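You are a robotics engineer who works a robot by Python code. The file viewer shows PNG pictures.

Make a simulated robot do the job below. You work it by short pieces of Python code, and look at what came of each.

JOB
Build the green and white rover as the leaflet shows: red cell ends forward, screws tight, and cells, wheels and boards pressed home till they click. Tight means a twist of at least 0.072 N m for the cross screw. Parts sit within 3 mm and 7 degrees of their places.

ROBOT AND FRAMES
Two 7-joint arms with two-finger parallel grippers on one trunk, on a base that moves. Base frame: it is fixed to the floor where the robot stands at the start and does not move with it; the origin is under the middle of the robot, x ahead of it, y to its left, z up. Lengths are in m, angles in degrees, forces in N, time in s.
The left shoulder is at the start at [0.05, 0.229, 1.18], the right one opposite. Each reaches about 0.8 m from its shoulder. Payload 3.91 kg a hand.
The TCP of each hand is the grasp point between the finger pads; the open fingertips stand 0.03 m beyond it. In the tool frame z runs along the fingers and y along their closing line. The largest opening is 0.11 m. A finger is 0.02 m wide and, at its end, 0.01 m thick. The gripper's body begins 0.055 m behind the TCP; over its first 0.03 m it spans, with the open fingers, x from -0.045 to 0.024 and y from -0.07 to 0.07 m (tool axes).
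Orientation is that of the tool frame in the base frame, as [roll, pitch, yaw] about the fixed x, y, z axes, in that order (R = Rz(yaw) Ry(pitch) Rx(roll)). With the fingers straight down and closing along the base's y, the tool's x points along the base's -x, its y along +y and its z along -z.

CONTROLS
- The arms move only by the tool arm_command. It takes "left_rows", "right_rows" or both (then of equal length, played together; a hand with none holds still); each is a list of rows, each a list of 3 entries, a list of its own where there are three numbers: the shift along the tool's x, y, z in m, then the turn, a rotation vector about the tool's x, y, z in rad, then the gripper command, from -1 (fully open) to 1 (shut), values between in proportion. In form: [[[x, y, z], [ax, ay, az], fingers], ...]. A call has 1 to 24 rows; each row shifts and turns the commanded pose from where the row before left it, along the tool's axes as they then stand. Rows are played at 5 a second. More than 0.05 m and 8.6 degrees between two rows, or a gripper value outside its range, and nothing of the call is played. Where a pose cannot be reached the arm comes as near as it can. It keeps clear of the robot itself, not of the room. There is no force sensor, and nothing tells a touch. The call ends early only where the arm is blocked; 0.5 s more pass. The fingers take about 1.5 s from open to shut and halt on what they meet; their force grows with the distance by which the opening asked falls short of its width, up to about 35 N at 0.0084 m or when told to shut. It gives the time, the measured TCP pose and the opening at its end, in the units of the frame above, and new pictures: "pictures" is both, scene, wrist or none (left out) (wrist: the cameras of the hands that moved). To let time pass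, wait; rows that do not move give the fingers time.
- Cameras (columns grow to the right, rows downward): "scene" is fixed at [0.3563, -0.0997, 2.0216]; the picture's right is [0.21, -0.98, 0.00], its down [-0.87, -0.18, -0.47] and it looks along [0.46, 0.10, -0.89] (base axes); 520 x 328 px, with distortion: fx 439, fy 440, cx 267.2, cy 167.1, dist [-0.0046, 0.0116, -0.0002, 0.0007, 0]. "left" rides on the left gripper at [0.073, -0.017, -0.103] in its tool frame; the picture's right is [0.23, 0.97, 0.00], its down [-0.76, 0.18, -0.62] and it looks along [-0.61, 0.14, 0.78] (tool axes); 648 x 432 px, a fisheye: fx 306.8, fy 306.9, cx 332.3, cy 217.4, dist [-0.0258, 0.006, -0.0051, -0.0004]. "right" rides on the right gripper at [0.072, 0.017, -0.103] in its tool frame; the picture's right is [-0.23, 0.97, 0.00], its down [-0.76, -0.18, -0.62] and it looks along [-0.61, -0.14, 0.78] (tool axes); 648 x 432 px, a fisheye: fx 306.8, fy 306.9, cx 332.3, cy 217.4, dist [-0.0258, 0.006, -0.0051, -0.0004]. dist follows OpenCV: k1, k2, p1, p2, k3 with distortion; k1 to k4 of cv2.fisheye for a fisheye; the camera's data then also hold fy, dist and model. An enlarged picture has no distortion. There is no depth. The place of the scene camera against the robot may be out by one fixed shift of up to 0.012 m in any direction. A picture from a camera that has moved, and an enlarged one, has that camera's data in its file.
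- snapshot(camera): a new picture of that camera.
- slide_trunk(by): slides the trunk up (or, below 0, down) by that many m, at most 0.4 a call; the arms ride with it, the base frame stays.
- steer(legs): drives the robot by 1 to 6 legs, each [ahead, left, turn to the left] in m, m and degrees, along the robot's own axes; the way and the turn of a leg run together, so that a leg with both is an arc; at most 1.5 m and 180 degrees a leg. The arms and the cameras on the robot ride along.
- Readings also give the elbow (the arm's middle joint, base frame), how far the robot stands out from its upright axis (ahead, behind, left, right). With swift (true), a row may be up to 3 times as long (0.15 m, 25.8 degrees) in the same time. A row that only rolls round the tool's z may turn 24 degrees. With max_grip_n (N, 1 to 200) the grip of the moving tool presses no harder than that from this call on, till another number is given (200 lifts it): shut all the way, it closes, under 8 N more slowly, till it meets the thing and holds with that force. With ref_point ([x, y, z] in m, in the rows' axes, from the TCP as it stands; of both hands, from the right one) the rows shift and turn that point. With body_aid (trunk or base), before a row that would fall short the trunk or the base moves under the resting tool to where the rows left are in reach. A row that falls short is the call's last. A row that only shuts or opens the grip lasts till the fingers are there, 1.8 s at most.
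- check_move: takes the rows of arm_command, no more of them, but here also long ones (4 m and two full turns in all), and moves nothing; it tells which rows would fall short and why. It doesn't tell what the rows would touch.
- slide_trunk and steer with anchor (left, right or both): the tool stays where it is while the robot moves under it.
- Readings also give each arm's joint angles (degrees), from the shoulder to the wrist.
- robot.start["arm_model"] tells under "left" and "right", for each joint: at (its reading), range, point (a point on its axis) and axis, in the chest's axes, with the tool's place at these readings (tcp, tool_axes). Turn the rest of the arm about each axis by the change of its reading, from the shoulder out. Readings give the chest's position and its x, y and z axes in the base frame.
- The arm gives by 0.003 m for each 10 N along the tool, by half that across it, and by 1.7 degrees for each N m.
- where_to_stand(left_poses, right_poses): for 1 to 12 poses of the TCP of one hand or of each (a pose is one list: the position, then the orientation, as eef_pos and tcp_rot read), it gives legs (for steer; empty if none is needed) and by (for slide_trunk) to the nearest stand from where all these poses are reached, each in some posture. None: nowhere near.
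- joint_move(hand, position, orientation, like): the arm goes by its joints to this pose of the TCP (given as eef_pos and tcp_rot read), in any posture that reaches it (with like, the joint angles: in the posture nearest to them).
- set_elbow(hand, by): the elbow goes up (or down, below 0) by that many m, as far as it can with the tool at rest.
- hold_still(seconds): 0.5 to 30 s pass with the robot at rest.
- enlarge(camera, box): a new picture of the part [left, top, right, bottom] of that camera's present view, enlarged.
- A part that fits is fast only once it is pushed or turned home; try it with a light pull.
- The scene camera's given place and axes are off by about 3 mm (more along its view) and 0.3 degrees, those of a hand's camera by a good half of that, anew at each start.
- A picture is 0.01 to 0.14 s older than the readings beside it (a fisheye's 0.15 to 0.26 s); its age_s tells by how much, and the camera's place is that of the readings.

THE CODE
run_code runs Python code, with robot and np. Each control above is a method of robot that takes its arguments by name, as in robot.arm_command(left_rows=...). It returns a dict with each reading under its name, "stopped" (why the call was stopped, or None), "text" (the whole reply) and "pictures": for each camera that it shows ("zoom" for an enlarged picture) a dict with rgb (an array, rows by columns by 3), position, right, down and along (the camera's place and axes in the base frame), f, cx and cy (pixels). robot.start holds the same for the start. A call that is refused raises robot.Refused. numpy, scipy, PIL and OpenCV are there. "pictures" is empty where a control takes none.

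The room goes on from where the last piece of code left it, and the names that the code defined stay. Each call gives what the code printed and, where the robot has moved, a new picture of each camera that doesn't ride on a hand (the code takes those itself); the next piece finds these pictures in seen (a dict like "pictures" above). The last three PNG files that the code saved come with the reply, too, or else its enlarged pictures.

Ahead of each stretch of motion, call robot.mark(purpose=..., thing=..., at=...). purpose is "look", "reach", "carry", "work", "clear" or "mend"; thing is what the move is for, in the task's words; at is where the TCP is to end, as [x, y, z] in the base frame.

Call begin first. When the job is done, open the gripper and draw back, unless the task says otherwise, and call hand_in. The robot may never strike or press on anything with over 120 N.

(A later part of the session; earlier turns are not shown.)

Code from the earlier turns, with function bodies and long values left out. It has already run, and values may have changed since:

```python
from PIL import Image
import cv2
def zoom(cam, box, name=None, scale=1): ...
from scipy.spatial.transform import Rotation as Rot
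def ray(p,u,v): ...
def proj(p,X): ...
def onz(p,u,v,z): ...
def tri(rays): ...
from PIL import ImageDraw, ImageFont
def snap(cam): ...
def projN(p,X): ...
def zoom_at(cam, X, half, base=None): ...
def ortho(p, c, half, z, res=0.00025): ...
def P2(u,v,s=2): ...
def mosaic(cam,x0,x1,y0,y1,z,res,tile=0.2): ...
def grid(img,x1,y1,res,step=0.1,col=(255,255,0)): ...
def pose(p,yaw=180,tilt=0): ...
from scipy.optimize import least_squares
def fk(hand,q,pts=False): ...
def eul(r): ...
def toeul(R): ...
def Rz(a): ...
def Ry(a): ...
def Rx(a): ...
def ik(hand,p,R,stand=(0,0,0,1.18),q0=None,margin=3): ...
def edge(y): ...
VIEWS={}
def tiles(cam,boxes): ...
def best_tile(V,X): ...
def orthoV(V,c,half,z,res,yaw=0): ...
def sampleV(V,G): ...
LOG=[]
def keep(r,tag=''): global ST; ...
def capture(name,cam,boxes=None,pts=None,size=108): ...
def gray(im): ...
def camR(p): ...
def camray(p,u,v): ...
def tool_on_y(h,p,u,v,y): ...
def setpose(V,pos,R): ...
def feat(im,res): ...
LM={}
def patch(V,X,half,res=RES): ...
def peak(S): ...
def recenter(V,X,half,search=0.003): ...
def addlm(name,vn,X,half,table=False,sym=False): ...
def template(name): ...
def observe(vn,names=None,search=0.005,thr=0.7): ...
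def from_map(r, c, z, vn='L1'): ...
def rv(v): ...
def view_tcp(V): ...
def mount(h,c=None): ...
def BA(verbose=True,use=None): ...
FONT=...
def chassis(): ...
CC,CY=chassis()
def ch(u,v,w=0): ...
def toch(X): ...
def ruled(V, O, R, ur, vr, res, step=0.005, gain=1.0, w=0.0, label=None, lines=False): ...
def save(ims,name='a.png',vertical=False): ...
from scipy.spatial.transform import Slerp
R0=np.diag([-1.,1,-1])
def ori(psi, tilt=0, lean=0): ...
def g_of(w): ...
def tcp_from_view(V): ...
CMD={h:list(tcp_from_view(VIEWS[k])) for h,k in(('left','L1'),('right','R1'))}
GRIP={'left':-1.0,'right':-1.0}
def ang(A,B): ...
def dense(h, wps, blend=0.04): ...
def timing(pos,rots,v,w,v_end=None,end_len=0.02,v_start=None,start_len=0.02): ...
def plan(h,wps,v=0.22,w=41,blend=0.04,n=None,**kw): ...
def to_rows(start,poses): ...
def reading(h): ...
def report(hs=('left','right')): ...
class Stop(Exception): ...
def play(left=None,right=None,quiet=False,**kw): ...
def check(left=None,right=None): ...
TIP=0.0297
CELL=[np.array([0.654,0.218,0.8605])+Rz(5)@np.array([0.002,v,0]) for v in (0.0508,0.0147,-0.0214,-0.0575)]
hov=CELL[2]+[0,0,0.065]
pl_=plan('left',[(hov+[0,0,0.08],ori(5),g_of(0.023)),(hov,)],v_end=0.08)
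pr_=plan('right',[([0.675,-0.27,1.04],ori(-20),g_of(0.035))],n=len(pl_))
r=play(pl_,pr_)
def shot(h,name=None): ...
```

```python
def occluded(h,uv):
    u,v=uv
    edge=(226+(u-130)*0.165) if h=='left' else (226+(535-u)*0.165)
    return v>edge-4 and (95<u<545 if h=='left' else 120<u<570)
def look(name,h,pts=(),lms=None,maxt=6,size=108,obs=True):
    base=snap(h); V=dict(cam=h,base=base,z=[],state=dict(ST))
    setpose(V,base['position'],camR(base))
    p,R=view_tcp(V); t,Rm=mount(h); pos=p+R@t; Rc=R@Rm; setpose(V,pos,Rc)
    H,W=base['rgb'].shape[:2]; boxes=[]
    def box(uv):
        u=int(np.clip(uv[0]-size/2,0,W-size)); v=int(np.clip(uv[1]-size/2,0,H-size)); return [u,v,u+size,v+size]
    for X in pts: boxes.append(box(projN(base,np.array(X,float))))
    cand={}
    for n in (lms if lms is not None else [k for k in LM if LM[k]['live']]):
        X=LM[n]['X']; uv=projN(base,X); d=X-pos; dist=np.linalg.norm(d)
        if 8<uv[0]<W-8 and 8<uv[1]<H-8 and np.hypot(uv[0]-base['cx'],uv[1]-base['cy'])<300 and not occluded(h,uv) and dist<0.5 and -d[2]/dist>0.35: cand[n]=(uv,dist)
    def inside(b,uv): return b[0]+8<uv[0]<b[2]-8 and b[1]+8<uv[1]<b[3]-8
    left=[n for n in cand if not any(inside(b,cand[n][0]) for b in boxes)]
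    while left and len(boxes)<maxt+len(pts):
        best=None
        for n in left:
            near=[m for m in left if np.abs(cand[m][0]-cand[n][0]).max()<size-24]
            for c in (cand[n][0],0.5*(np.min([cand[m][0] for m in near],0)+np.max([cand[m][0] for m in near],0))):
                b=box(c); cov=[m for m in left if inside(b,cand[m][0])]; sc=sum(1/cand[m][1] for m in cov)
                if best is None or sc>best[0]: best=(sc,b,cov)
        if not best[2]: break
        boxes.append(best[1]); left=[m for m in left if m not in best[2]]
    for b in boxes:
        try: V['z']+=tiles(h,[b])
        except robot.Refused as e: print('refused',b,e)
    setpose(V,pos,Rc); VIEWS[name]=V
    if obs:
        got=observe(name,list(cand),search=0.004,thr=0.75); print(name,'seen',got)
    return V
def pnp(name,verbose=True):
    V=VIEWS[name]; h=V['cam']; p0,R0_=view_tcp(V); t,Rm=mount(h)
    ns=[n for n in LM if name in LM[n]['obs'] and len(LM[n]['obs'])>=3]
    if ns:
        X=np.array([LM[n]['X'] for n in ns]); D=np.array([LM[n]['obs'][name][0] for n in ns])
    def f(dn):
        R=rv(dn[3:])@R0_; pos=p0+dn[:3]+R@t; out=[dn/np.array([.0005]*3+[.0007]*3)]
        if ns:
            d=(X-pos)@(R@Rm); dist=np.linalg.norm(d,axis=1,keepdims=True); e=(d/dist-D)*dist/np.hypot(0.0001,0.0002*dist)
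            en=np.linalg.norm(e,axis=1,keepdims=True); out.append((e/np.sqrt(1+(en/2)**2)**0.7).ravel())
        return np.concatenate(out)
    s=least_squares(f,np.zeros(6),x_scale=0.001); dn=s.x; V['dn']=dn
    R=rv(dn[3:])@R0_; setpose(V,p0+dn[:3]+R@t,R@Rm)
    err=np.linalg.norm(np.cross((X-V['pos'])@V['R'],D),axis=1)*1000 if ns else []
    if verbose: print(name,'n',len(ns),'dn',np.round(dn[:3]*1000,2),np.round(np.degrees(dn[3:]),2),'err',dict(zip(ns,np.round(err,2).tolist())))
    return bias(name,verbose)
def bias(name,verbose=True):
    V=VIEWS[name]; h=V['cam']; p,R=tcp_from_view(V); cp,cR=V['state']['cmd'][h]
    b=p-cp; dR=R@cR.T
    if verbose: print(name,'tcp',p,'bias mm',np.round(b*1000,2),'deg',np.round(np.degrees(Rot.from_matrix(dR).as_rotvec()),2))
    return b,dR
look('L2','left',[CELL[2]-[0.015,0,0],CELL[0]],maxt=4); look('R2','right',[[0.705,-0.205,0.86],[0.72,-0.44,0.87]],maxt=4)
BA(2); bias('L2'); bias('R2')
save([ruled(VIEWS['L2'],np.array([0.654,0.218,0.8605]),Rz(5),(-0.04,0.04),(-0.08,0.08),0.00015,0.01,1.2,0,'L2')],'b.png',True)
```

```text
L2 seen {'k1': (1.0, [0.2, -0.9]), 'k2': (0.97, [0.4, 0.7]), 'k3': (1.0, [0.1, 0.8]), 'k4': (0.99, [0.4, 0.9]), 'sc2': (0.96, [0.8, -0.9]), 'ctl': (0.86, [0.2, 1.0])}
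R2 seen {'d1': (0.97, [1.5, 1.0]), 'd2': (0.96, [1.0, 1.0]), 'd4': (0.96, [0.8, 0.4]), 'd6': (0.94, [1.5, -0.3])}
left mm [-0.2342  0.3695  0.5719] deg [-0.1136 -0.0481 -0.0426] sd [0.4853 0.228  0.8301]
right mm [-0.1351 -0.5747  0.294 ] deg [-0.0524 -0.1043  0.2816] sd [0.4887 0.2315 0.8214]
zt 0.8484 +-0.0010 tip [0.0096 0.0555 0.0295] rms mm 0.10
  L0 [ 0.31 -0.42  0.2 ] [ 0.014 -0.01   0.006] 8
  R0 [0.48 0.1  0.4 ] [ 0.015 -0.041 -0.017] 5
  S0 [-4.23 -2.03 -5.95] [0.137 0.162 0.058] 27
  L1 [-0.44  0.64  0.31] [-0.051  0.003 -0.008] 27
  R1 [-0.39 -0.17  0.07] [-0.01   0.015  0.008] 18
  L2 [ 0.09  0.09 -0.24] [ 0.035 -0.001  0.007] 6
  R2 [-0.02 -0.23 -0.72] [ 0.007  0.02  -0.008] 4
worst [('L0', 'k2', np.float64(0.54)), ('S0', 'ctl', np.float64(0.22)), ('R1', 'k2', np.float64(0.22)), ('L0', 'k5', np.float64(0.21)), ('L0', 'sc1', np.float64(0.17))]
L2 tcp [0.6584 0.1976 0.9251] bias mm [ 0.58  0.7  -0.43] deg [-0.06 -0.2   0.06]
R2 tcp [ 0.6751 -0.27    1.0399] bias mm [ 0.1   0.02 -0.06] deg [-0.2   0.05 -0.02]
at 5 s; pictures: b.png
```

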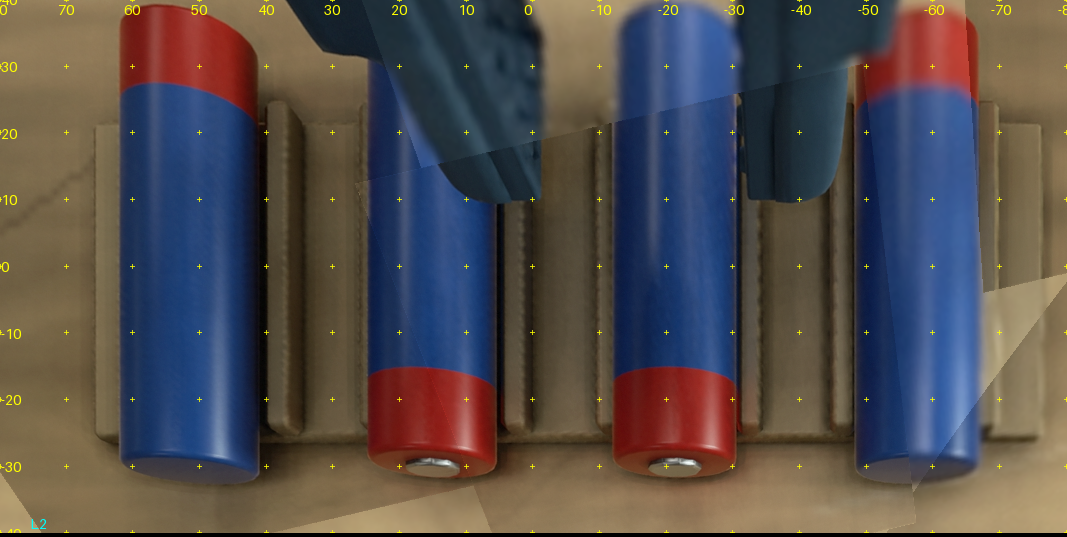

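```python
def wray(vn,X):
    o=VIEWS[vn]['pos']; d=np.array(X,float)-o; return o,d/np.linalg.norm(d)
def vray(vn,p,u,v): return VIEWS[vn]['pos'],VIEWS[vn]['R']@camray(p,u,v)
O=np.array([0.654,0.218,0.8605])
save([ruled(VIEWS[k],O,Rz(5),(-0.04,-0.01),(-0.035,0.03),0.0001,0.005,1.2,0.0012,k) for k in('L2','L0','L1','R1')],'b.png',True)
CC,CY=chassis(); print(CC,CY)
```

```text
[ 0.7612 -0.0123  0.8873] 5.047981136787995
at 5 s; pictures: b.png
```

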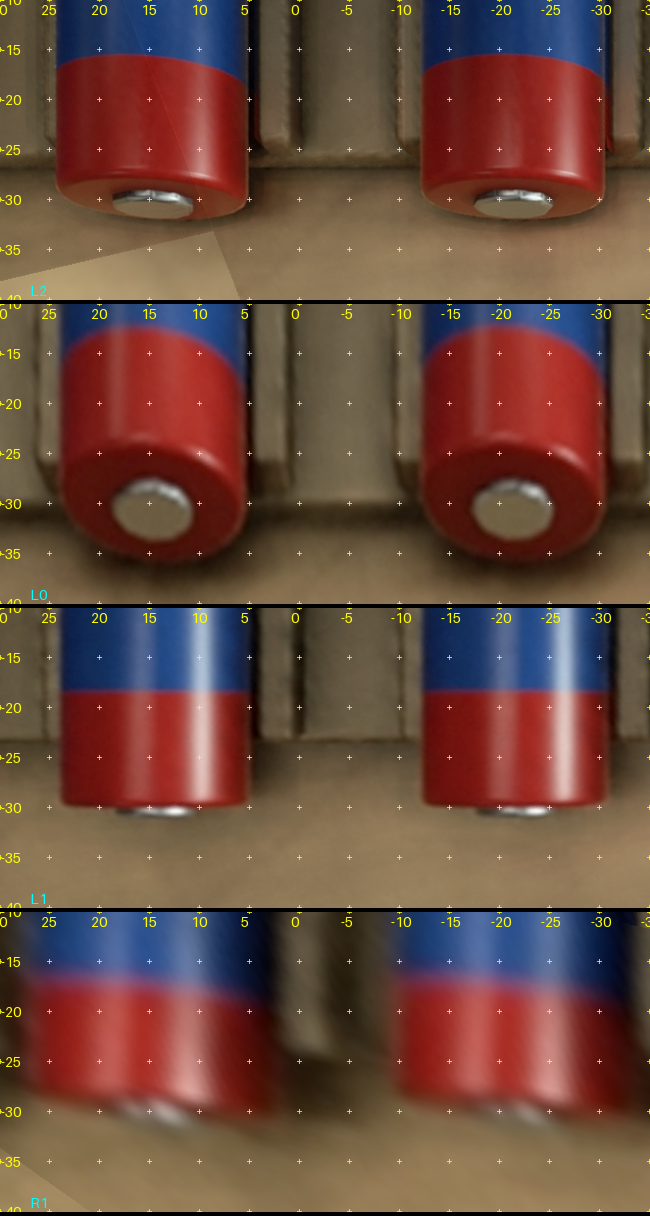

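```python
CELL=[np.array([0.654,0.218,0.8617])+Rz(5)@np.array([0.0019,v,0]) for v in (0.0507,0.0146,-0.0214,-0.0575)]
B={'left':bias('L2',False),'right':bias('R2',False)}
def cmdfor(h,p,R): return np.array(p)-B[h][0], B[h][1].T@R
def grip(h,g,**kw):
    return play(**{h:[(CMD[h][0],CMD[h][1],g)]},**kw)
GZ=TIP-0.002
p,R=cmdfor('left',CELL[2]+[0,0,GZ],ori(5.05))
robot.mark(purpose='reach',thing='cell',at=p.tolist())
play(plan('left',[(p,R)],v=0.08))
grip('left',1.0,max_grip_n=25)
hov=ch(0.0406,-0.016,0.0235+GZ)
robot.mark(purpose='carry',thing='cell',at=hov.tolist())
play(plan('left',[(p+[0,0,0.085],),(hov+[0,0,0.035],),(hov,)],v_start=0.08,v_end=0.08,start_len=0.01,end_len=0.01,blend=[0.05,0.03]))
save([shot('left')['rgb'],shot('right')['rgb']])
```

```text
left t 6.3 pos [0.6583 0.1958 0.8896] err mm [ 1.1 -0.4 -0.2] rot err [-0.08  0.1   0.11] w 0.0234 q [84.7, 57.8, -105.1, 125.5, -103.7, 75.9, -110.4]
left t 7.5 pos [0.6582 0.196  0.8895] err mm [ 1.  -0.2 -0.3] rot err [-0.08  0.1   0.01] w 0.0168 q [84.7, 57.8, -105.1, 125.6, -103.8, 76.0, -110.4]
left t 10.3 pos [ 0.8043 -0.0247  0.9386] err mm [ 1.2 -0.1  0.1] rot err [-0.08  0.1   0.01] w 0.0168 q [88.3, 8.9, -97.5, 80.2, -90.0, 82.2, -108.9]
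at 10 s; pictures: scene, a.png
```

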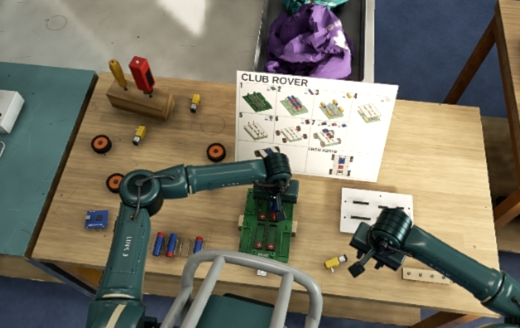

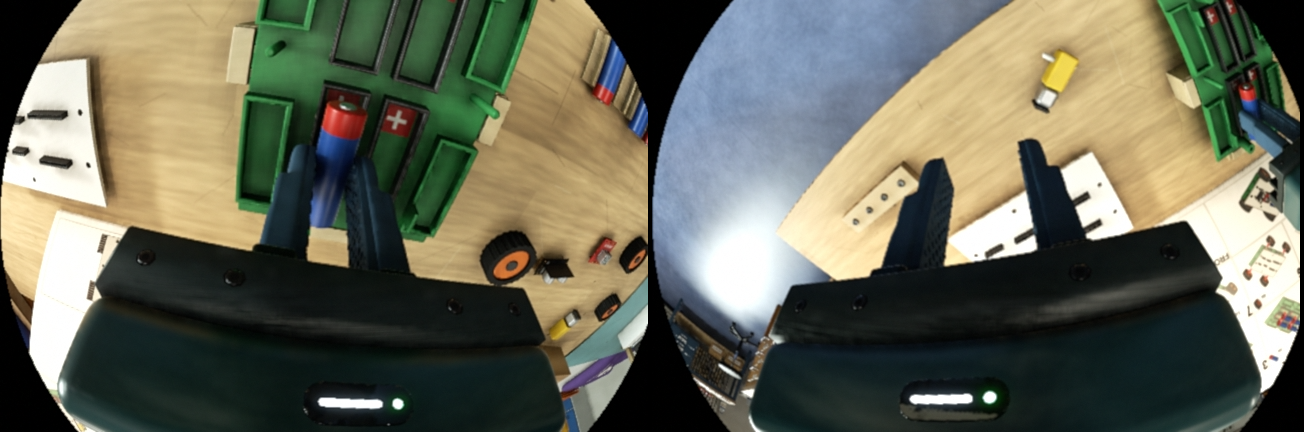

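```python
def circle(c,a,b,r,n=48,t0=0,t1=360):
    t=np.radians(np.linspace(t0,t1,n)); return np.array(c)+r*(np.cos(t)[:,None]*np.array(a)+np.sin(t)[:,None]*np.array(b))
def rect(c,a,b,ha,hb):
    c=np.array(c);a=np.array(a);b=np.array(b); return np.array([c+a*ha*i+b*hb*j for i,j in((1,1),(1,-1),(-1,-1),(-1,1),(1,1))])
def virt(V,X,half,px=640,up=(0,0,1)):
    # virtual pinhole picture aimed at X, from the stored tiles
    o=V['pos']; a=np.array(X)-o; dist=np.linalg.norm(a); a/=dist
    d=-np.array(up,float); d=d-a*(d@a); d/=np.linalg.norm(d); r=np.cross(d,a)
    hx,hy=(half if np.iterable(half) else (half,half))
    f=px/2/(hx/dist); H=int(px*hy/hx)
    uu,vv=np.meshgrid(np.arange(px)-(px-1)/2,np.arange(H)-(H-1)/2)
    G=o+(a+uu[...,None]/f*r+vv[...,None]/f*d)*dist
    return dict(rgb=sampleV(V,G),position=o,right=r,down=d,along=a,f=f,cx=(px-1)/2,cy=(H-1)/2)
def overlay(p,lines=(),gain=1.3,label=None):
    S=1; img=np.clip(255*(p['rgb']/255.)**(1/gain),0,255).astype(np.uint8).copy()
    for L in lines:
        col=(255,255,0)
        if isinstance(L,tuple): L,col=L
        uv=projN(p,np.array(L)); cv2.polylines(img,[np.round(uv*16).astype(np.int32)],False,col,1,cv2.LINE_AA,4)
    if label: cv2.putText(img,label,(5,18),cv2.FONT_HERSHEY_SIMPLEX,0.55,(0,255,255),1)
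    return img
def cell_lines(c,a,col=(0,255,255)):
    # a: unit vector toward the red end
    a=np.array(a); b=np.cross([0,0,1],a); b/=np.linalg.norm(b); w=np.cross(a,b)
    return [(circle(c+a*0.0325,b,w,0.0039),col),(circle(c+a*0.0316,b,w,0.0091),col),(circle(c+a*0.0202,b,w,0.0091,t0=0,t1=180),col),(circle(c-a*0.0325,b,w,0.0091),col)]
def holder_lines():
    U,Vv=Rz(CY)[:,0],Rz(CY)[:,1]; out=[]
    for su in(1,-1):
        for sv in(1,-1):
            out.append(rect(ch(su*0.0406,sv*0.016,0.009),U,Vv,0.0352,0.0117))
            out.append(rect(ch(su*0.0536,sv*0.0536,0.007),U,Vv,0.0337,0.0122))
    return out
cc=ch(0.0406,-0.016,0.0235)
look('L3','left',[ch(0.012,-0.014,0.018),ch(0.055,-0.016,0.02),ch(0.012,0.03,0.005)],maxt=4); look('R3','right',[cc],maxt=2)
BA(1); B['left']=bias('L3'); bias('R3'); CC,CY=chassis(); print(CC,CY)
p,R=tcp_from_view(VIEWS['L3']); c=p+R@np.array([0,0,GZ]); print('cell in chassis',toch(c))
save([overlay(virt(VIEWS['L3'],ch(0.025,-0.005,0.015),0.04,800,up=(1,0,0)),cell_lines(c,R[:,0])+holder_lines()),overlay(virt(VIEWS['R3'],c,0.045,800),cell_lines(c,R[:,0])+holder_lines())])
```

```text
L3 seen {'sc2': (0.95, [-0.6, -2.0]), 'xRL': (0.89, [-1.2, -1.3]), 'd1': (0.99, [-2.3, 1.3]), 'd2': (0.99, [-1.7, 1.3])}
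R3 seen {'d1': (0.97, [-0.3, -0.2]), 'd2': (0.96, [-0.3, -0.1]), 'd4': (0.96, [-0.3, -0.1]), 'd6': (0.94, [-0.3, -0.2])}
left mm [-0.4808  0.449   0.6275] deg [-0.0655 -0.0518 -0.0268] sd [0.4592 0.2179 0.8084]
right mm [-0.4692 -0.6268  0.5363] deg [ 0.0114 -0.123   0.2737] sd [0.4609 0.2256 0.7956]
zt 0.8477 +-0.0009 tip [0.0096 0.0554 0.0294] rms mm 0.10
worst [('L0', 'k2', np.float64(0.56)), ('R1', 'k2', np.float64(0.22)), ('S0', 'ctl', np.float64(0.22)), ('L0', 'k5', np.float64(0.19)), ('S0', 'd6', np.float64(0.17))]
L3 tcp [ 0.8049 -0.024   0.9396] bias mm [1.84 0.59 1.19] deg [-0.08  0.09  0.04]
R3 tcp [ 0.6752 -0.27    1.0402] bias mm [0.2  0.04 0.17] deg [-0.19  0.07  0.04]
[ 0.7612 -0.0124  0.8865] 5.031762200483326
cell in chassis [ 0.0424 -0.0155  0.0254]
at 10 s; pictures: a.png
```

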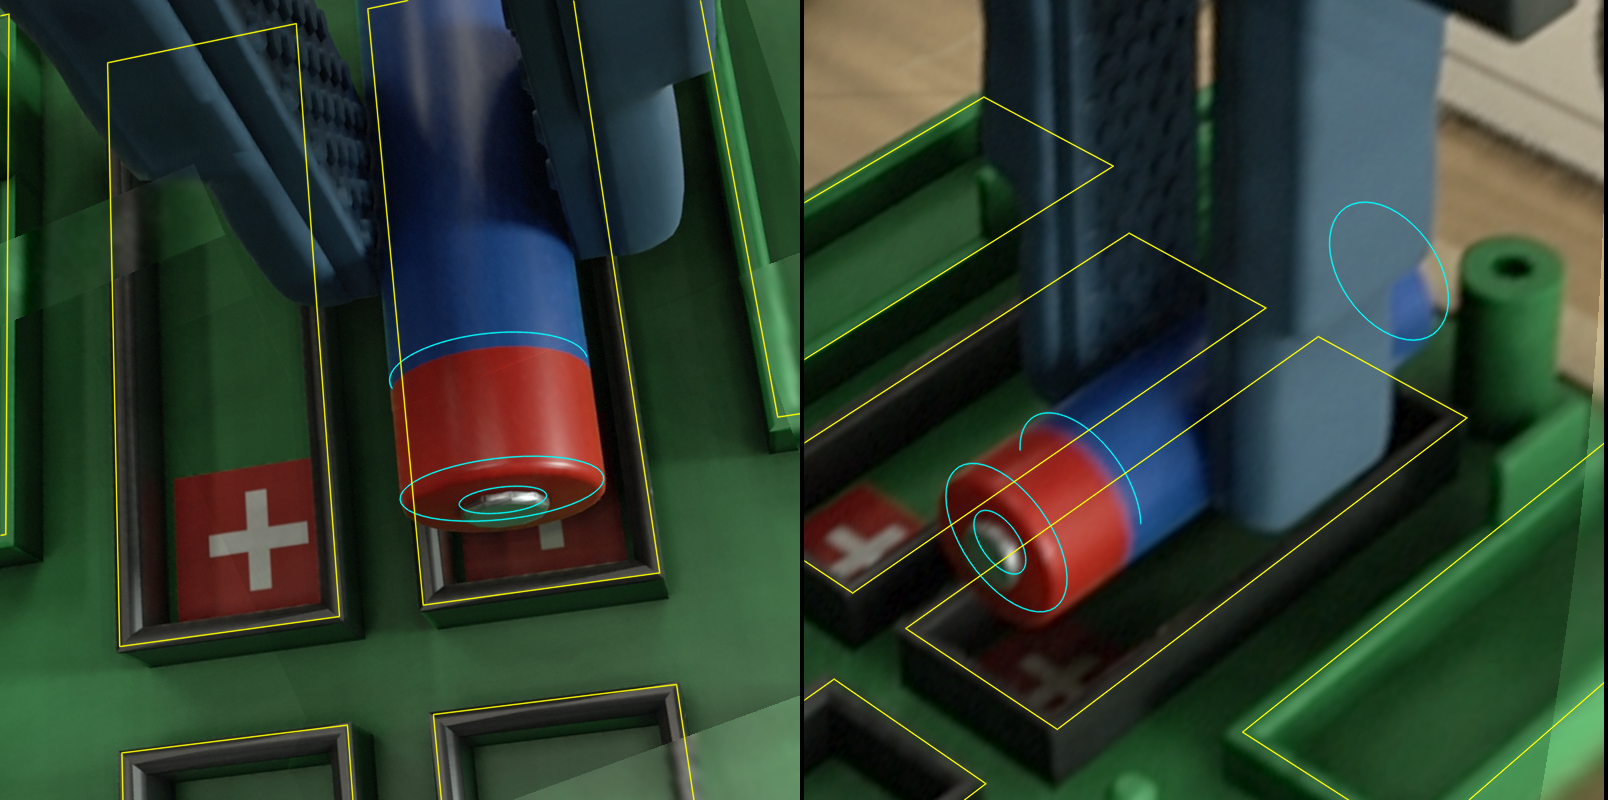

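```python
p,R=cmdfor('left',ch(0.0406,-0.016,0.0384),ori(CY))
robot.mark(purpose='carry',thing='cell',at=p.tolist())
play(plan('left',[(p+[0,0,0.009],R),(p,)],v=0.03,blend=0.003))
def side(vn,c,lines,half=0.045,px=800,up=(0,0,1)): return overlay(virt(VIEWS[vn],c,half,px,up),lines,label=vn)
cc=ch(0.0406,-0.016,0.00915)
look('L4','left',[ch(0.012,-0.014,0.012),ch(0.012,0.03,0.005)],lms=['xRL','d1','d2','sc2','w1'],maxt=2); look('R4','right',[cc],lms=['d1','d2','d4'],maxt=1)
pnp('L4'); pnp('R4')
p,R=tcp_from_view(VIEWS['L4']); print('tcp in chassis',toch(p))
U=Rz(CY)[:,0]
save([side('L4',ch(0.025,-0.005,0.01),cell_lines(cc,-U)+holder_lines(),0.04,up=(1,0,0)),side('R4',cc,cell_lines(cc,-U)+holder_lines())])
```

```text
left t 11.5 pos [ 0.8023 -0.0241  0.9275] err mm [1.1 1.2 3.7] rot err [-0.05 -0.31  0.2 ] w 0.0168 q [87.4, 8.9, -98.4, 80.7, -91.5, 80.8, -108.1]
L4 seen {'xRL': (0.95, [-1.5, -0.1]), 'd1': (0.93, [-0.6, -0.4]), 'd2': (0.99, [-0.3, -0.5]), 'sc2': (0.95, [-1.1, 0.0])}
R4 seen {'d1': (0.97, [0.2, 0.2]), 'd2': (0.96, [0.1, 0.3])}
L4 n 4 dn [ 0.93  0.1  -0.25] [ 0.02 -0.   -0.04] err {'sc2': 0.04, 'xRL': 0.56, 'd1': 0.04, 'd2': 0.27}
L4 tcp [ 0.8034 -0.0246  0.9269] bias mm [2.16 0.74 3.18] deg [-0.06 -0.28  0.12]
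R4 n 2 dn [ 0.   -0.24 -0.11] [-0.01  0.01 -0.  ] err {'d1': 0.07, 'd2': 0.07}
R4 tcp [ 0.6749 -0.27    1.0401] bias mm [-0.15 -0.    0.12] deg [-0.2   0.06  0.03]
tcp in chassis [ 0.0409 -0.0159  0.0404]
at 12 s; pictures: scene, a.png
```

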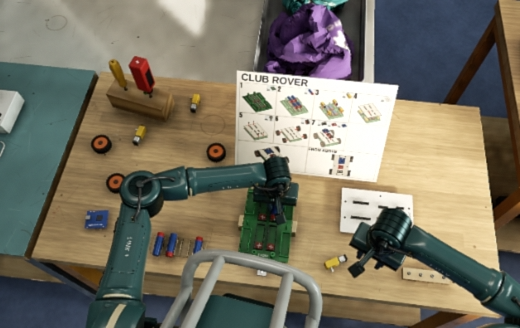

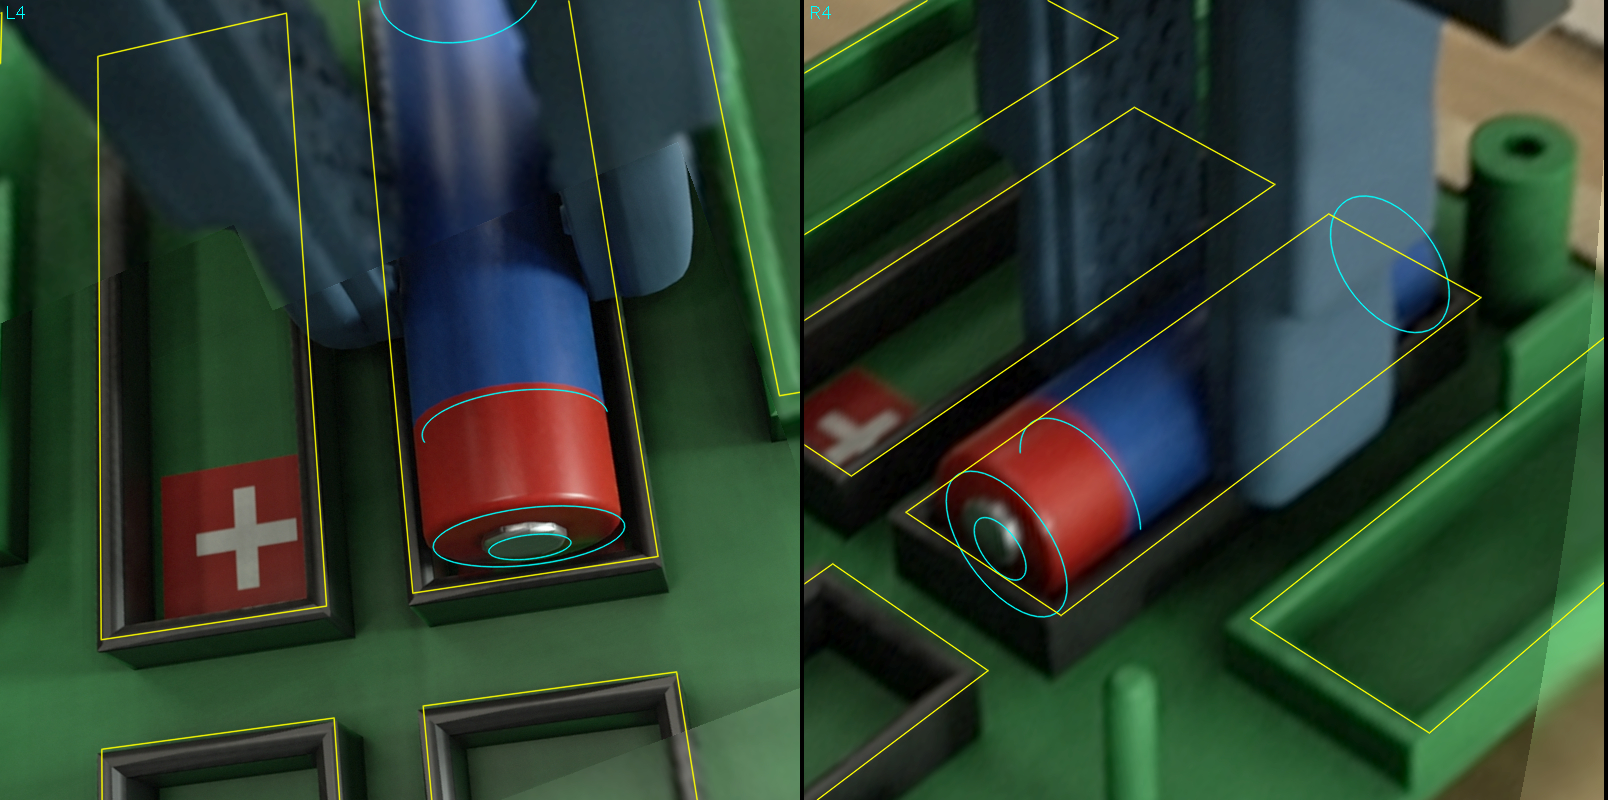

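```python
p=CMD['left'][0]+[0,0,-0.004]
robot.mark(purpose='work',thing='cell',at=p.tolist())
play(plan('left',[(p,)],v=0.015))
look('L5','left',[ch(0.012,-0.014,0.012),ch(0.012,0.03,0.005)],lms=['d1','d2','sc2','w1'],maxt=2); look('R5','right',[cc],lms=['d1','d2','d4'],maxt=1)
pnp('L5'); pnp('R5')
p,R=tcp_from_view(VIEWS['L5']); print('tcp in chassis',toch(p))
save([side('L5',ch(0.025,-0.005,0.01),cell_lines(cc,-U)+holder_lines(),0.04,up=(1,0,0)),side('R5',cc,cell_lines(cc,-U)+holder_lines())])
```

```text
left t 12.1 pos [ 0.8023 -0.0241  0.9275] err mm [1.1 1.2 7.7] rot err [-0.05 -0.31  0.2 ] w 0.0168 q [87.4, 8.9, -98.4, 80.6, -91.5, 80.8, -108.2]
L5 seen {'d1': (0.93, [0.3, -1.4]), 'd2': (0.99, [0.3, -1.4]), 'sc2': (0.92, [-1.2, 1.1])}
R5 seen {'d1': (0.97, [-0.1, -0.7]), 'd2': (0.96, [-0.2, -0.7])}
L5 n 3 dn [ 0.46  0.38 -0.93] [ 0.01 -0.01 -0.01] err {'sc2': 0.88, 'd1': 0.08, 'd2': 0.1}
L5 tcp [ 0.8028 -0.0243  0.9263] bias mm [1.64 1.06 6.5 ] deg [-0.07 -0.3   0.15]
R5 n 2 dn [0.13 0.58 0.03] [ 0.01 -0.    0.01] err {'d1': 0.06, 'd2': 0.06}
R5 tcp [ 0.6743 -0.2701  1.0408] bias mm [-0.67 -0.15  0.77] deg [-0.2   0.06  0.06]
tcp in chassis [ 0.0404 -0.0155  0.0397]
at 12 s; pictures: scene, a.png
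```

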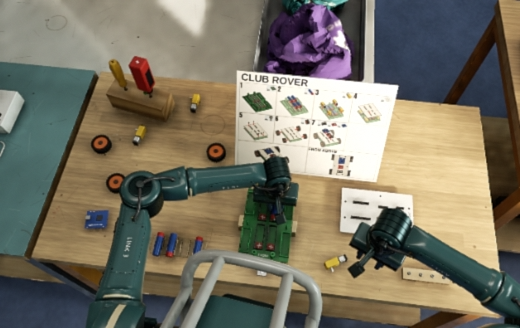

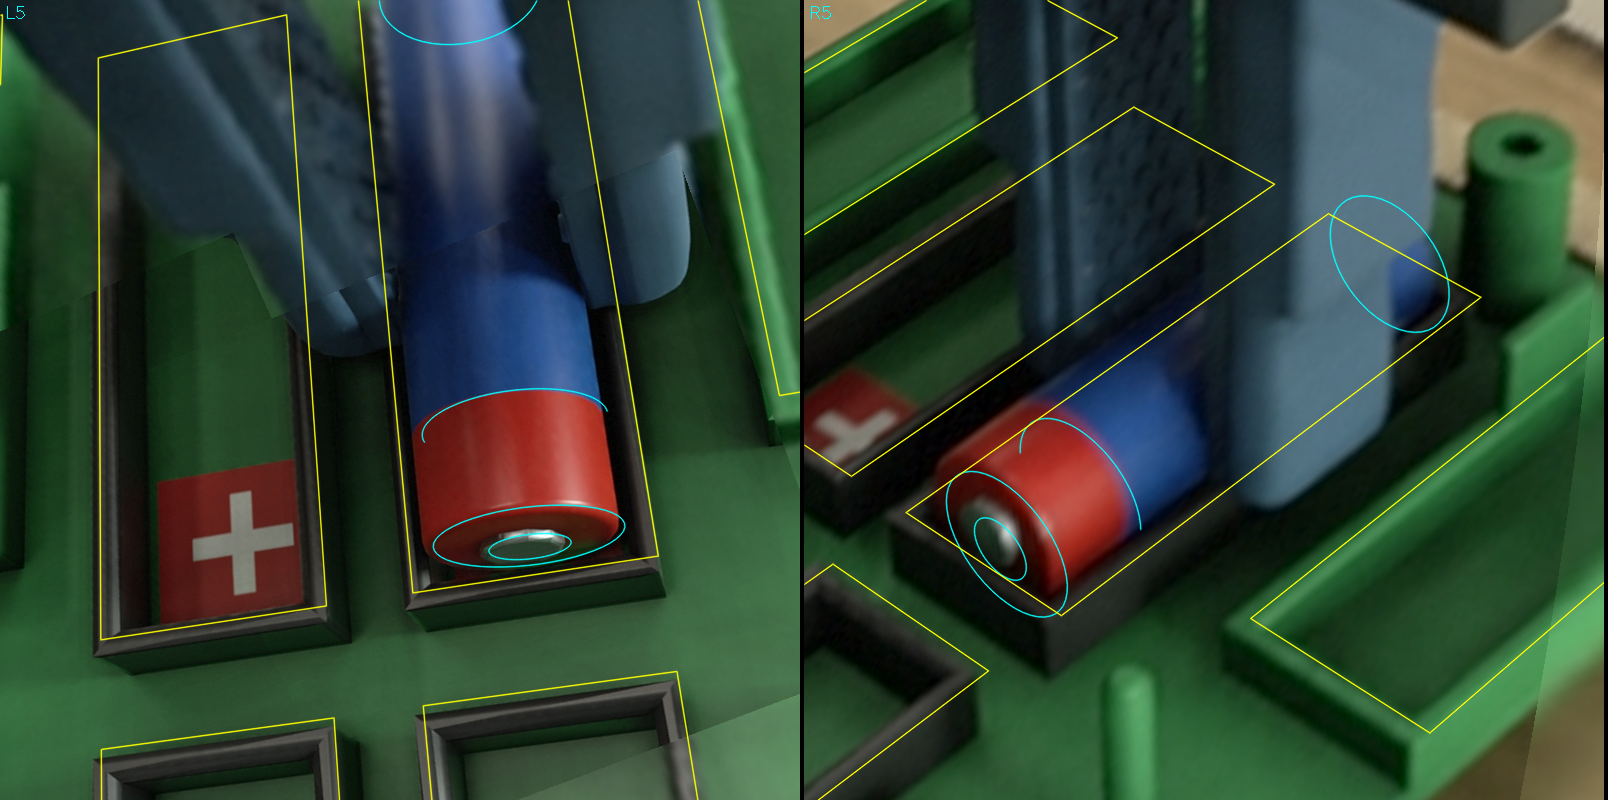

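```python
for n in ('d1','d2','sc2'):
    print(n,np.degrees(LM[n]['obs']['L5'][0]-LM[n]['obs']['L4'][0]))
for n in ('d1','d2'):
    print(n,[np.degrees(LM[n]['obs'][k][0]-LM[n]['obs']['R3'][0]) for k in('R4','R5')])
for k in ('L4','L5','R3','R4','R5'): print(k,VIEWS[k]['given'][0],VIEWS[k]['state'][VIEWS[k]['cam']+'_eef_pos'],[(p['cx'],p['cy'],p['f']) for p in VIEWS[k]['z']][:2])
for k in ('R4','R5'): setpose(VIEWS[k],VIEWS['R3']['pos'],VIEWS['R3']['R'])
save([overlay(virt(VIEWS[k],ch(0.025,-0.02,0.01),0.028,700),[],1.9,k) for k in('R4','R5')])
save([overlay(VIEWS[k]['z'][0],[],1.7,k) for k in('L4','L5')],'b.png')
```

```text
d1 [-0.0882  0.1205 -0.0753]
d2 [-0.0994  0.1002 -0.0786]
sc2 [ 0.1417  0.0941 -0.0883]
d1 [array([ 0.0286,  0.0306, -0.0124]), array([ 0.0278,  0.0251, -0.0122])]
d2 [array([ 0.0306,  0.025 , -0.0094]), array([ 0.0331,  0.0321, -0.0096])]
L4 [ 0.7305 -0.0486  1.0294] [0.8023, -0.0241, 0.9275] [(226.3, 886.9, 1564.7), (-221.1, 773.7, 1433.2)]
L5 [ 0.7304 -0.0485  1.0294] [0.8023, -0.0241, 0.9275] [(226.3, 886.9, 1564.7), (-221.1, 773.7, 1433.2)]
R3 [ 0.6138 -0.2284  1.1425] [0.675, -0.2704, 1.041] [(-70.0, 717.7, 334.7), (-366.8, 359.7, 1434.6)]
R4 [ 0.6135 -0.2282  1.1424] [0.6747, -0.2703, 1.041] [(-77.0, 724.7, 338.0), (-363.7, 360.2, 1440.3)]
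R5 [ 0.6132 -0.2291  1.1434] [0.6737, -0.2713, 1.041] [(-75.5, 723.2, 337.3), (-366.8, 359.7, 1434.6)]
at 12 s; pictures: a.png, b.png
```

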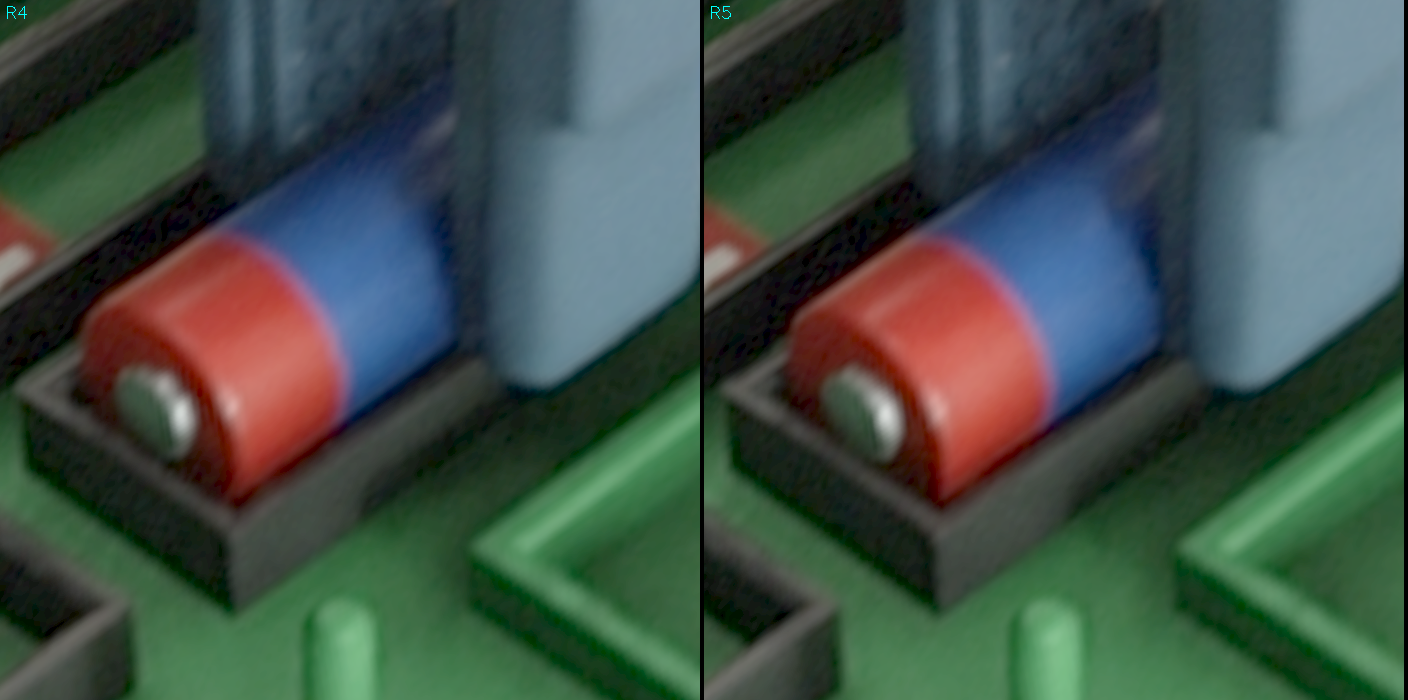

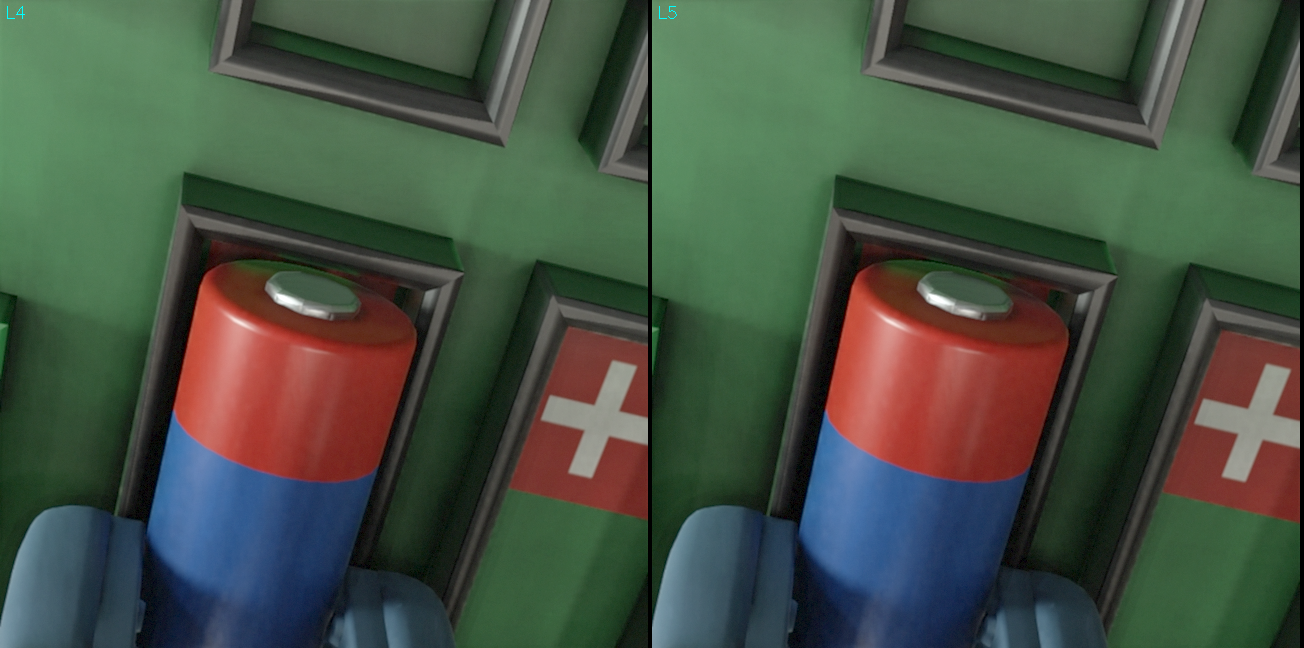

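```python
p0=CMD['left'][0].copy(); R=CMD['left'][1]
pu=p0+[0,0,0.006]
robot.mark(purpose='work',thing='cell',at=(pu+[0,0,0.014]).tolist())
go=g_of(0.023)
rows=[(pu,R,1.0),(pu,R,go),(pu+[0,0,0.007],R,go),(pu+[0,0,0.014],R,go),(pu+[0,0,0.014],R,g_of(0.002))]
play(rows)
def peek(h,X,size=36,pose=None):
    base=snap(h); V=dict(cam=h,base=base,z=[],state=dict(ST)); setpose(V,base['position'],camR(base))
    if pose is None:
        p,R=view_tcp(V); t,Rm=mount(h); pos,Rc=p+R@t,R@Rm
    else: pos,Rc=VIEWS[pose]['pos'],VIEWS[pose]['R']
    setpose(V,pos,Rc)
    for x in np.atleast_2d(X):
        uv=projN(base,x); u=int(np.clip(uv[0]-size/2,0,648-size)); v=int(np.clip(uv[1]-size/2,0,432-size))
        V['z']+=tiles(h,[[u,v,u+size,v+size]])
    setpose(V,pos,Rc); return V
VIEWS['tmp']=peek('right',ch(0.025,-0.02,0.01),50,'R3'); print(VIEWS['tmp']['z'][0]['f'])
save([overlay(virt(VIEWS[k],ch(0.025,-0.02,0.01),0.028,700),cell_lines(cc,-U)[:2],1.9,k) for k in('R5','tmp')])
```

```text
left t 14.6 pos [ 0.8035 -0.0251  0.9404] err mm [2.3 0.2 0.6] rot err [-0.06 -0.11  0.  ] w 0.0 q [88.6, 9.0, -97.5, 81.0, -90.4, 82.1, -108.1]
1126.1
at 15 s; pictures: scene, a.png
```

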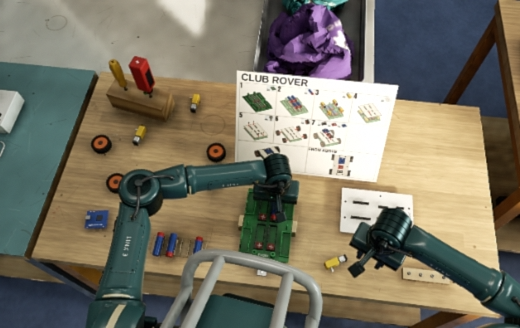

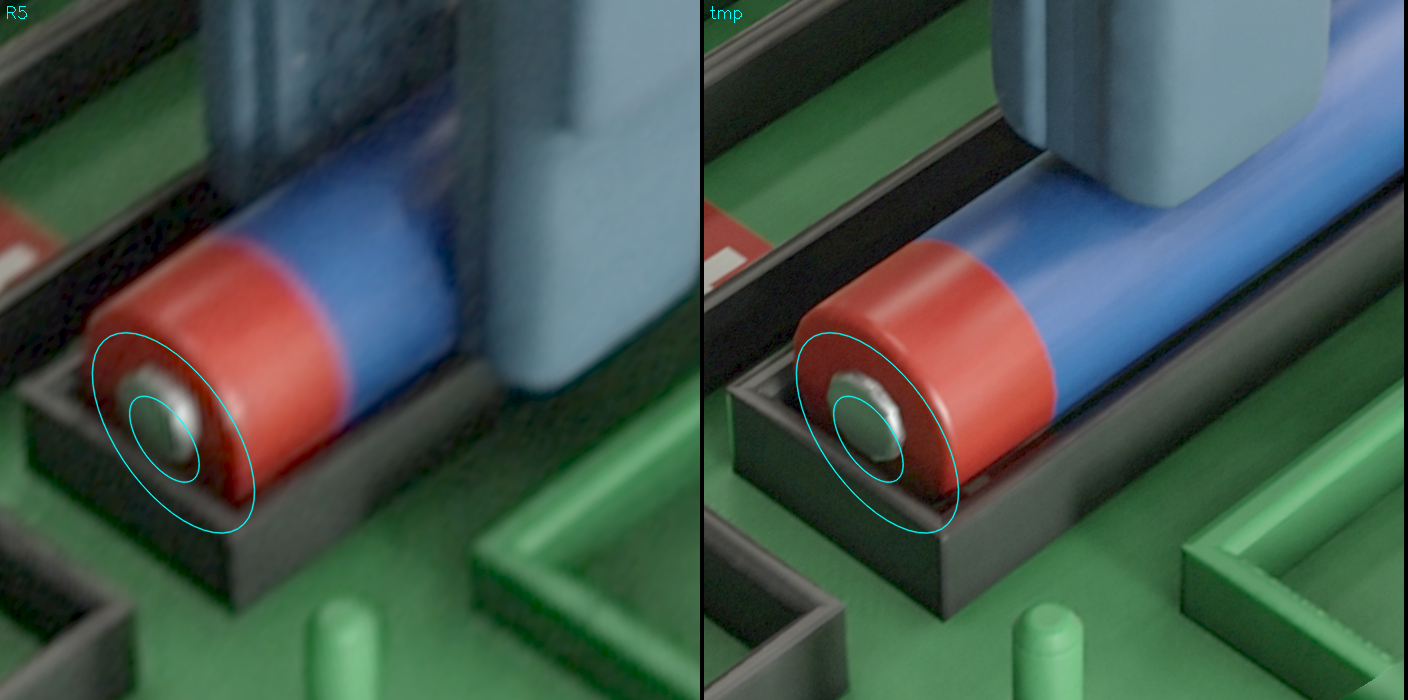

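```python
ptop=CMD['left'][0].copy()
p=ptop+[0,0,-0.009]
robot.mark(purpose='work',thing='cell',at=p.tolist())
play(plan('left',[(p,)],v=0.015))
VIEWS['tmp2']=peek('right',ch(0.025,-0.02,0.01),50,'R3')
save([overlay(virt(VIEWS[k],ch(0.025,-0.02,0.01),0.028,700),cell_lines(cc,-U)[:2],1.9,k) for k in('tmp','tmp2')])
```

```text
left t 15.8 pos [ 0.8029 -0.0264  0.9355] err mm [ 1.7 -1.1  4.7] rot err [-0.05 -0.31  0.  ] w 0.0 q [88.1, 9.0, -97.7, 80.9, -90.9, 81.6, -108.0]
at 16 s; pictures: scene, a.png
```

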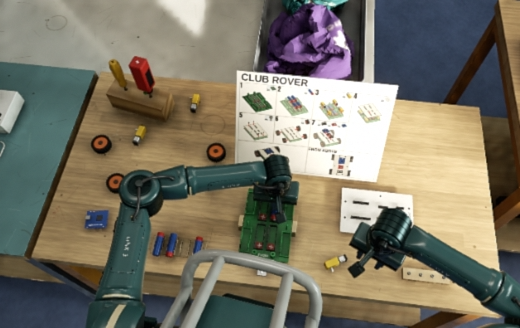

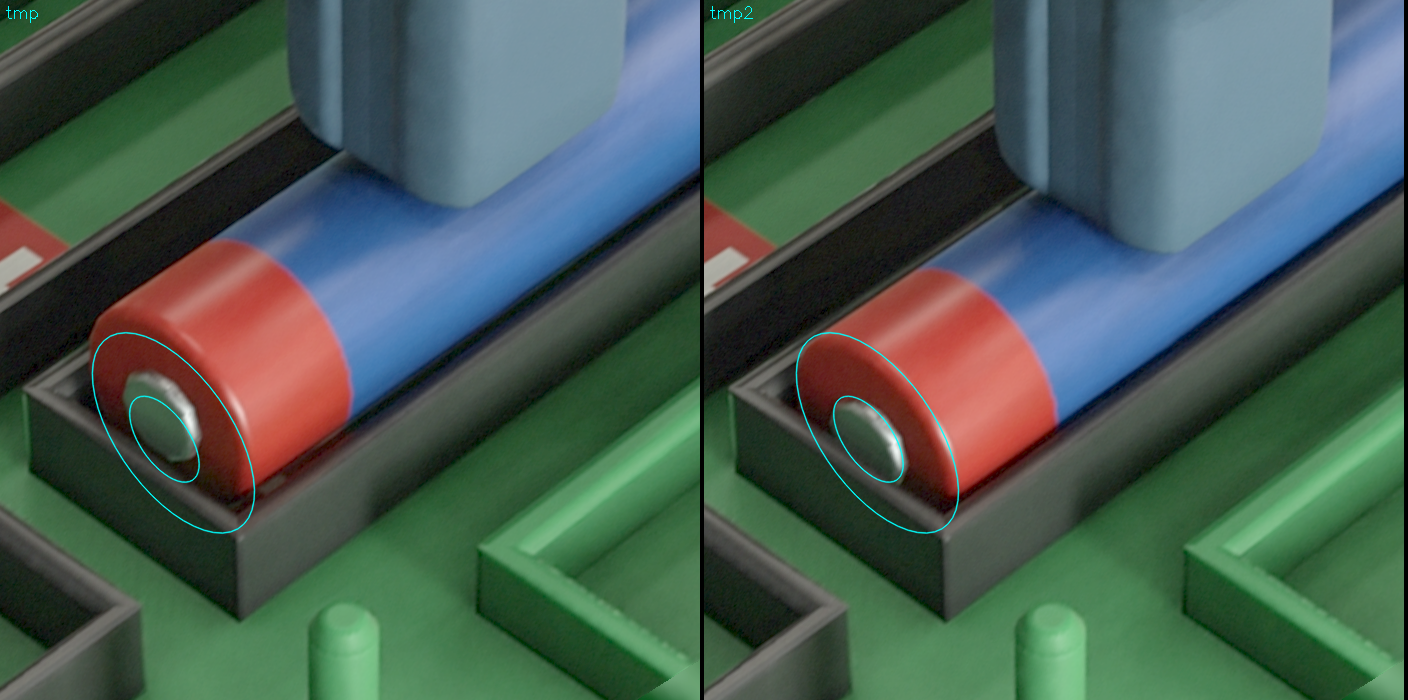

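```python
R=CMD['left'][1]; g=GRIP['left']
pz=lambda dz: ptop+np.array([0,0,dz])
go=g_of(0.0235)
robot.mark(purpose='work',thing='cell',at=pz(-0.011).tolist())
play([(pz(-0.0115),R,g),(pz(-0.0115),R,g),(pz(-0.006),R,g),(pz(-0.002),R,g),(pz(-0.002),R,go),(pz(-0.008),R,go),(pz(-0.0138),R,go)])
grip('left',1.0,max_grip_n=10)
VIEWS['tmp']=peek('right',ch(0.025,-0.02,0.01),50,'R3')
play([(pz(-0.0124),R,1.0),(pz(-0.011),R,1.0)])
VIEWS['tmp2']=peek('right',ch(0.025,-0.02,0.01),50,'R3')
save([overlay(virt(VIEWS[k],ch(0.025,-0.02,0.01),0.028,700),cell_lines(cc,-U)[:2],1.9,k) for k in('tmp','tmp2')])
```

```text
left t 18.0 pos [ 0.8017 -0.0246  0.9266] err mm [0.5 0.7 0.6] rot err [-0.07 -0.01  0.  ] w 0.0241 q [87.3, 8.9, -98.2, 80.6, -91.4, 81.0, -108.2]
left t 19.0 pos [ 0.8018 -0.0249  0.9266] err mm [0.6 0.4 0.6] rot err [-0.07 -0.01  0.  ] w 0.0175 q [87.3, 8.8, -98.2, 80.5, -91.4, 81.0, -108.2]
left t 19.7 pos [ 0.8022 -0.0258  0.928 ] err mm [ 1.  -0.5 -0.8] rot err [-0.06 -0.11  0.1 ] w 0.0175 q [87.4, 8.9, -98.2, 80.9, -91.4, 81.1, -107.9]
at 20 s; pictures: scene, a.png
```

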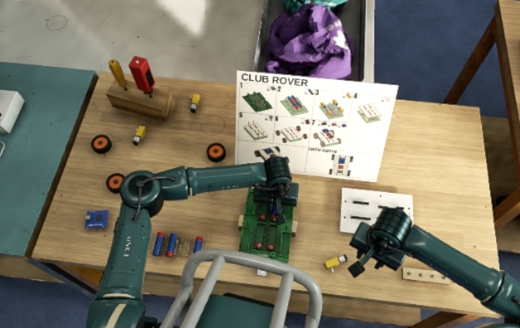

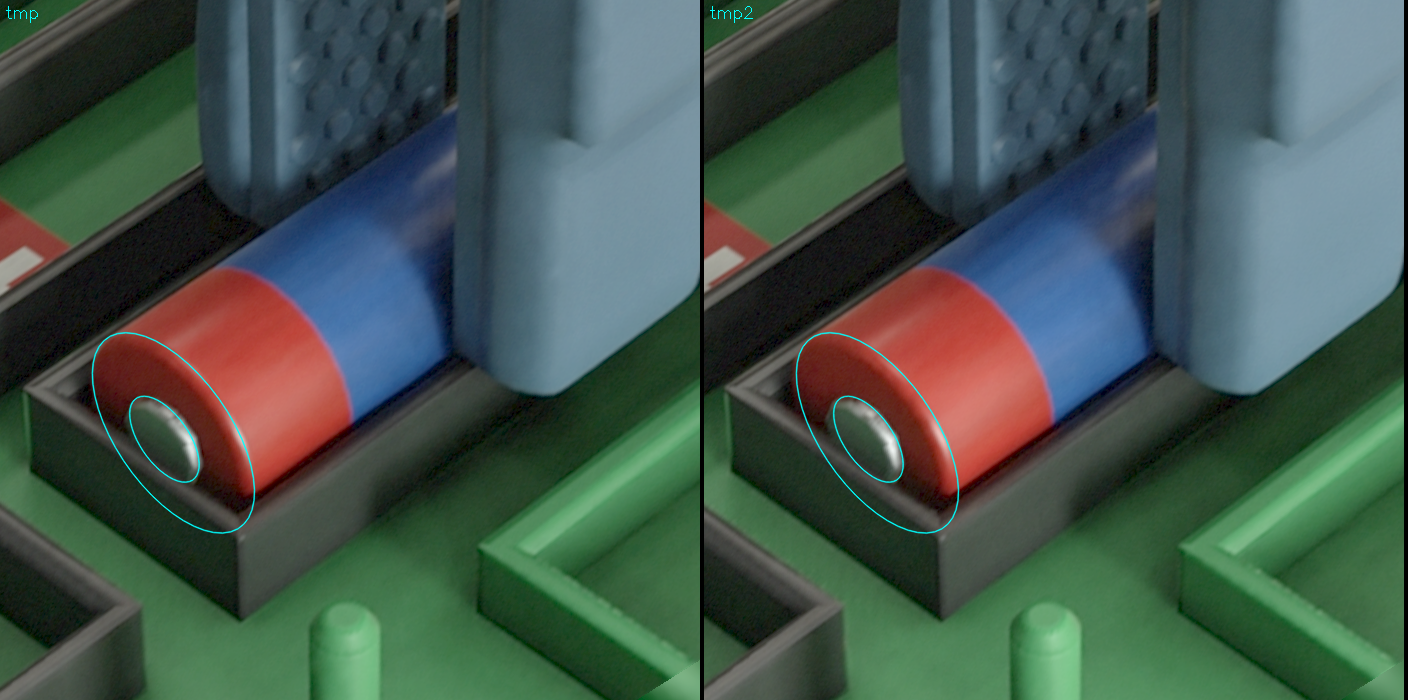

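```python
print(VIEWS['tmp2']['base']['age_s'], robot.snapshot(camera='right')['text'])
for _,s in LOG[-3:]: print(s['t'],np.array(s['chest position'])+np.array(s['chest axes']).T@fk('left',s['left_joint angles'])[0],s['left_eef_pos'],s['chest position'])
def wait(s=0.5):
    keep(robot.hold_still(seconds=s),'hold'); ST['cmd']={h:(CMD[h][0].copy(),CMD[h][1].copy()) for h in CMD}
wait(); report(['left'])
VIEWS['tmp3']=peek('right',ch(0.025,-0.02,0.01),50,'R3')
save([overlay(virt(VIEWS[k],ch(0.025,-0.02,0.01),0.028,700),cell_lines(cc,-U)[:2],1.9,k) for k in('tmp2','tmp3')])
```

```text
0.183 taken
18.0 [ 0.8023 -0.0257  0.9278] [0.8017, -0.0246, 0.9266] [0.3325, -0.0505, 1.1821]
19.0 [ 0.8024 -0.0263  0.9278] [0.8018, -0.0249, 0.9266] [0.3324, -0.0506, 1.1821]
19.7 [ 0.8014 -0.0261  0.9282] [0.8022, -0.0258, 0.928] [0.333, -0.0505, 1.182]
left t 20.2 pos [ 0.8021 -0.0259  0.9283] err mm [ 0.9 -0.6 -0.5] rot err [-0.06 -0.11  0.  ] w 0.0173 q [87.5, 8.9, -98.2, 80.9, -91.4, 81.1, -107.9]
at 20 s; pictures: scene, a.png
```

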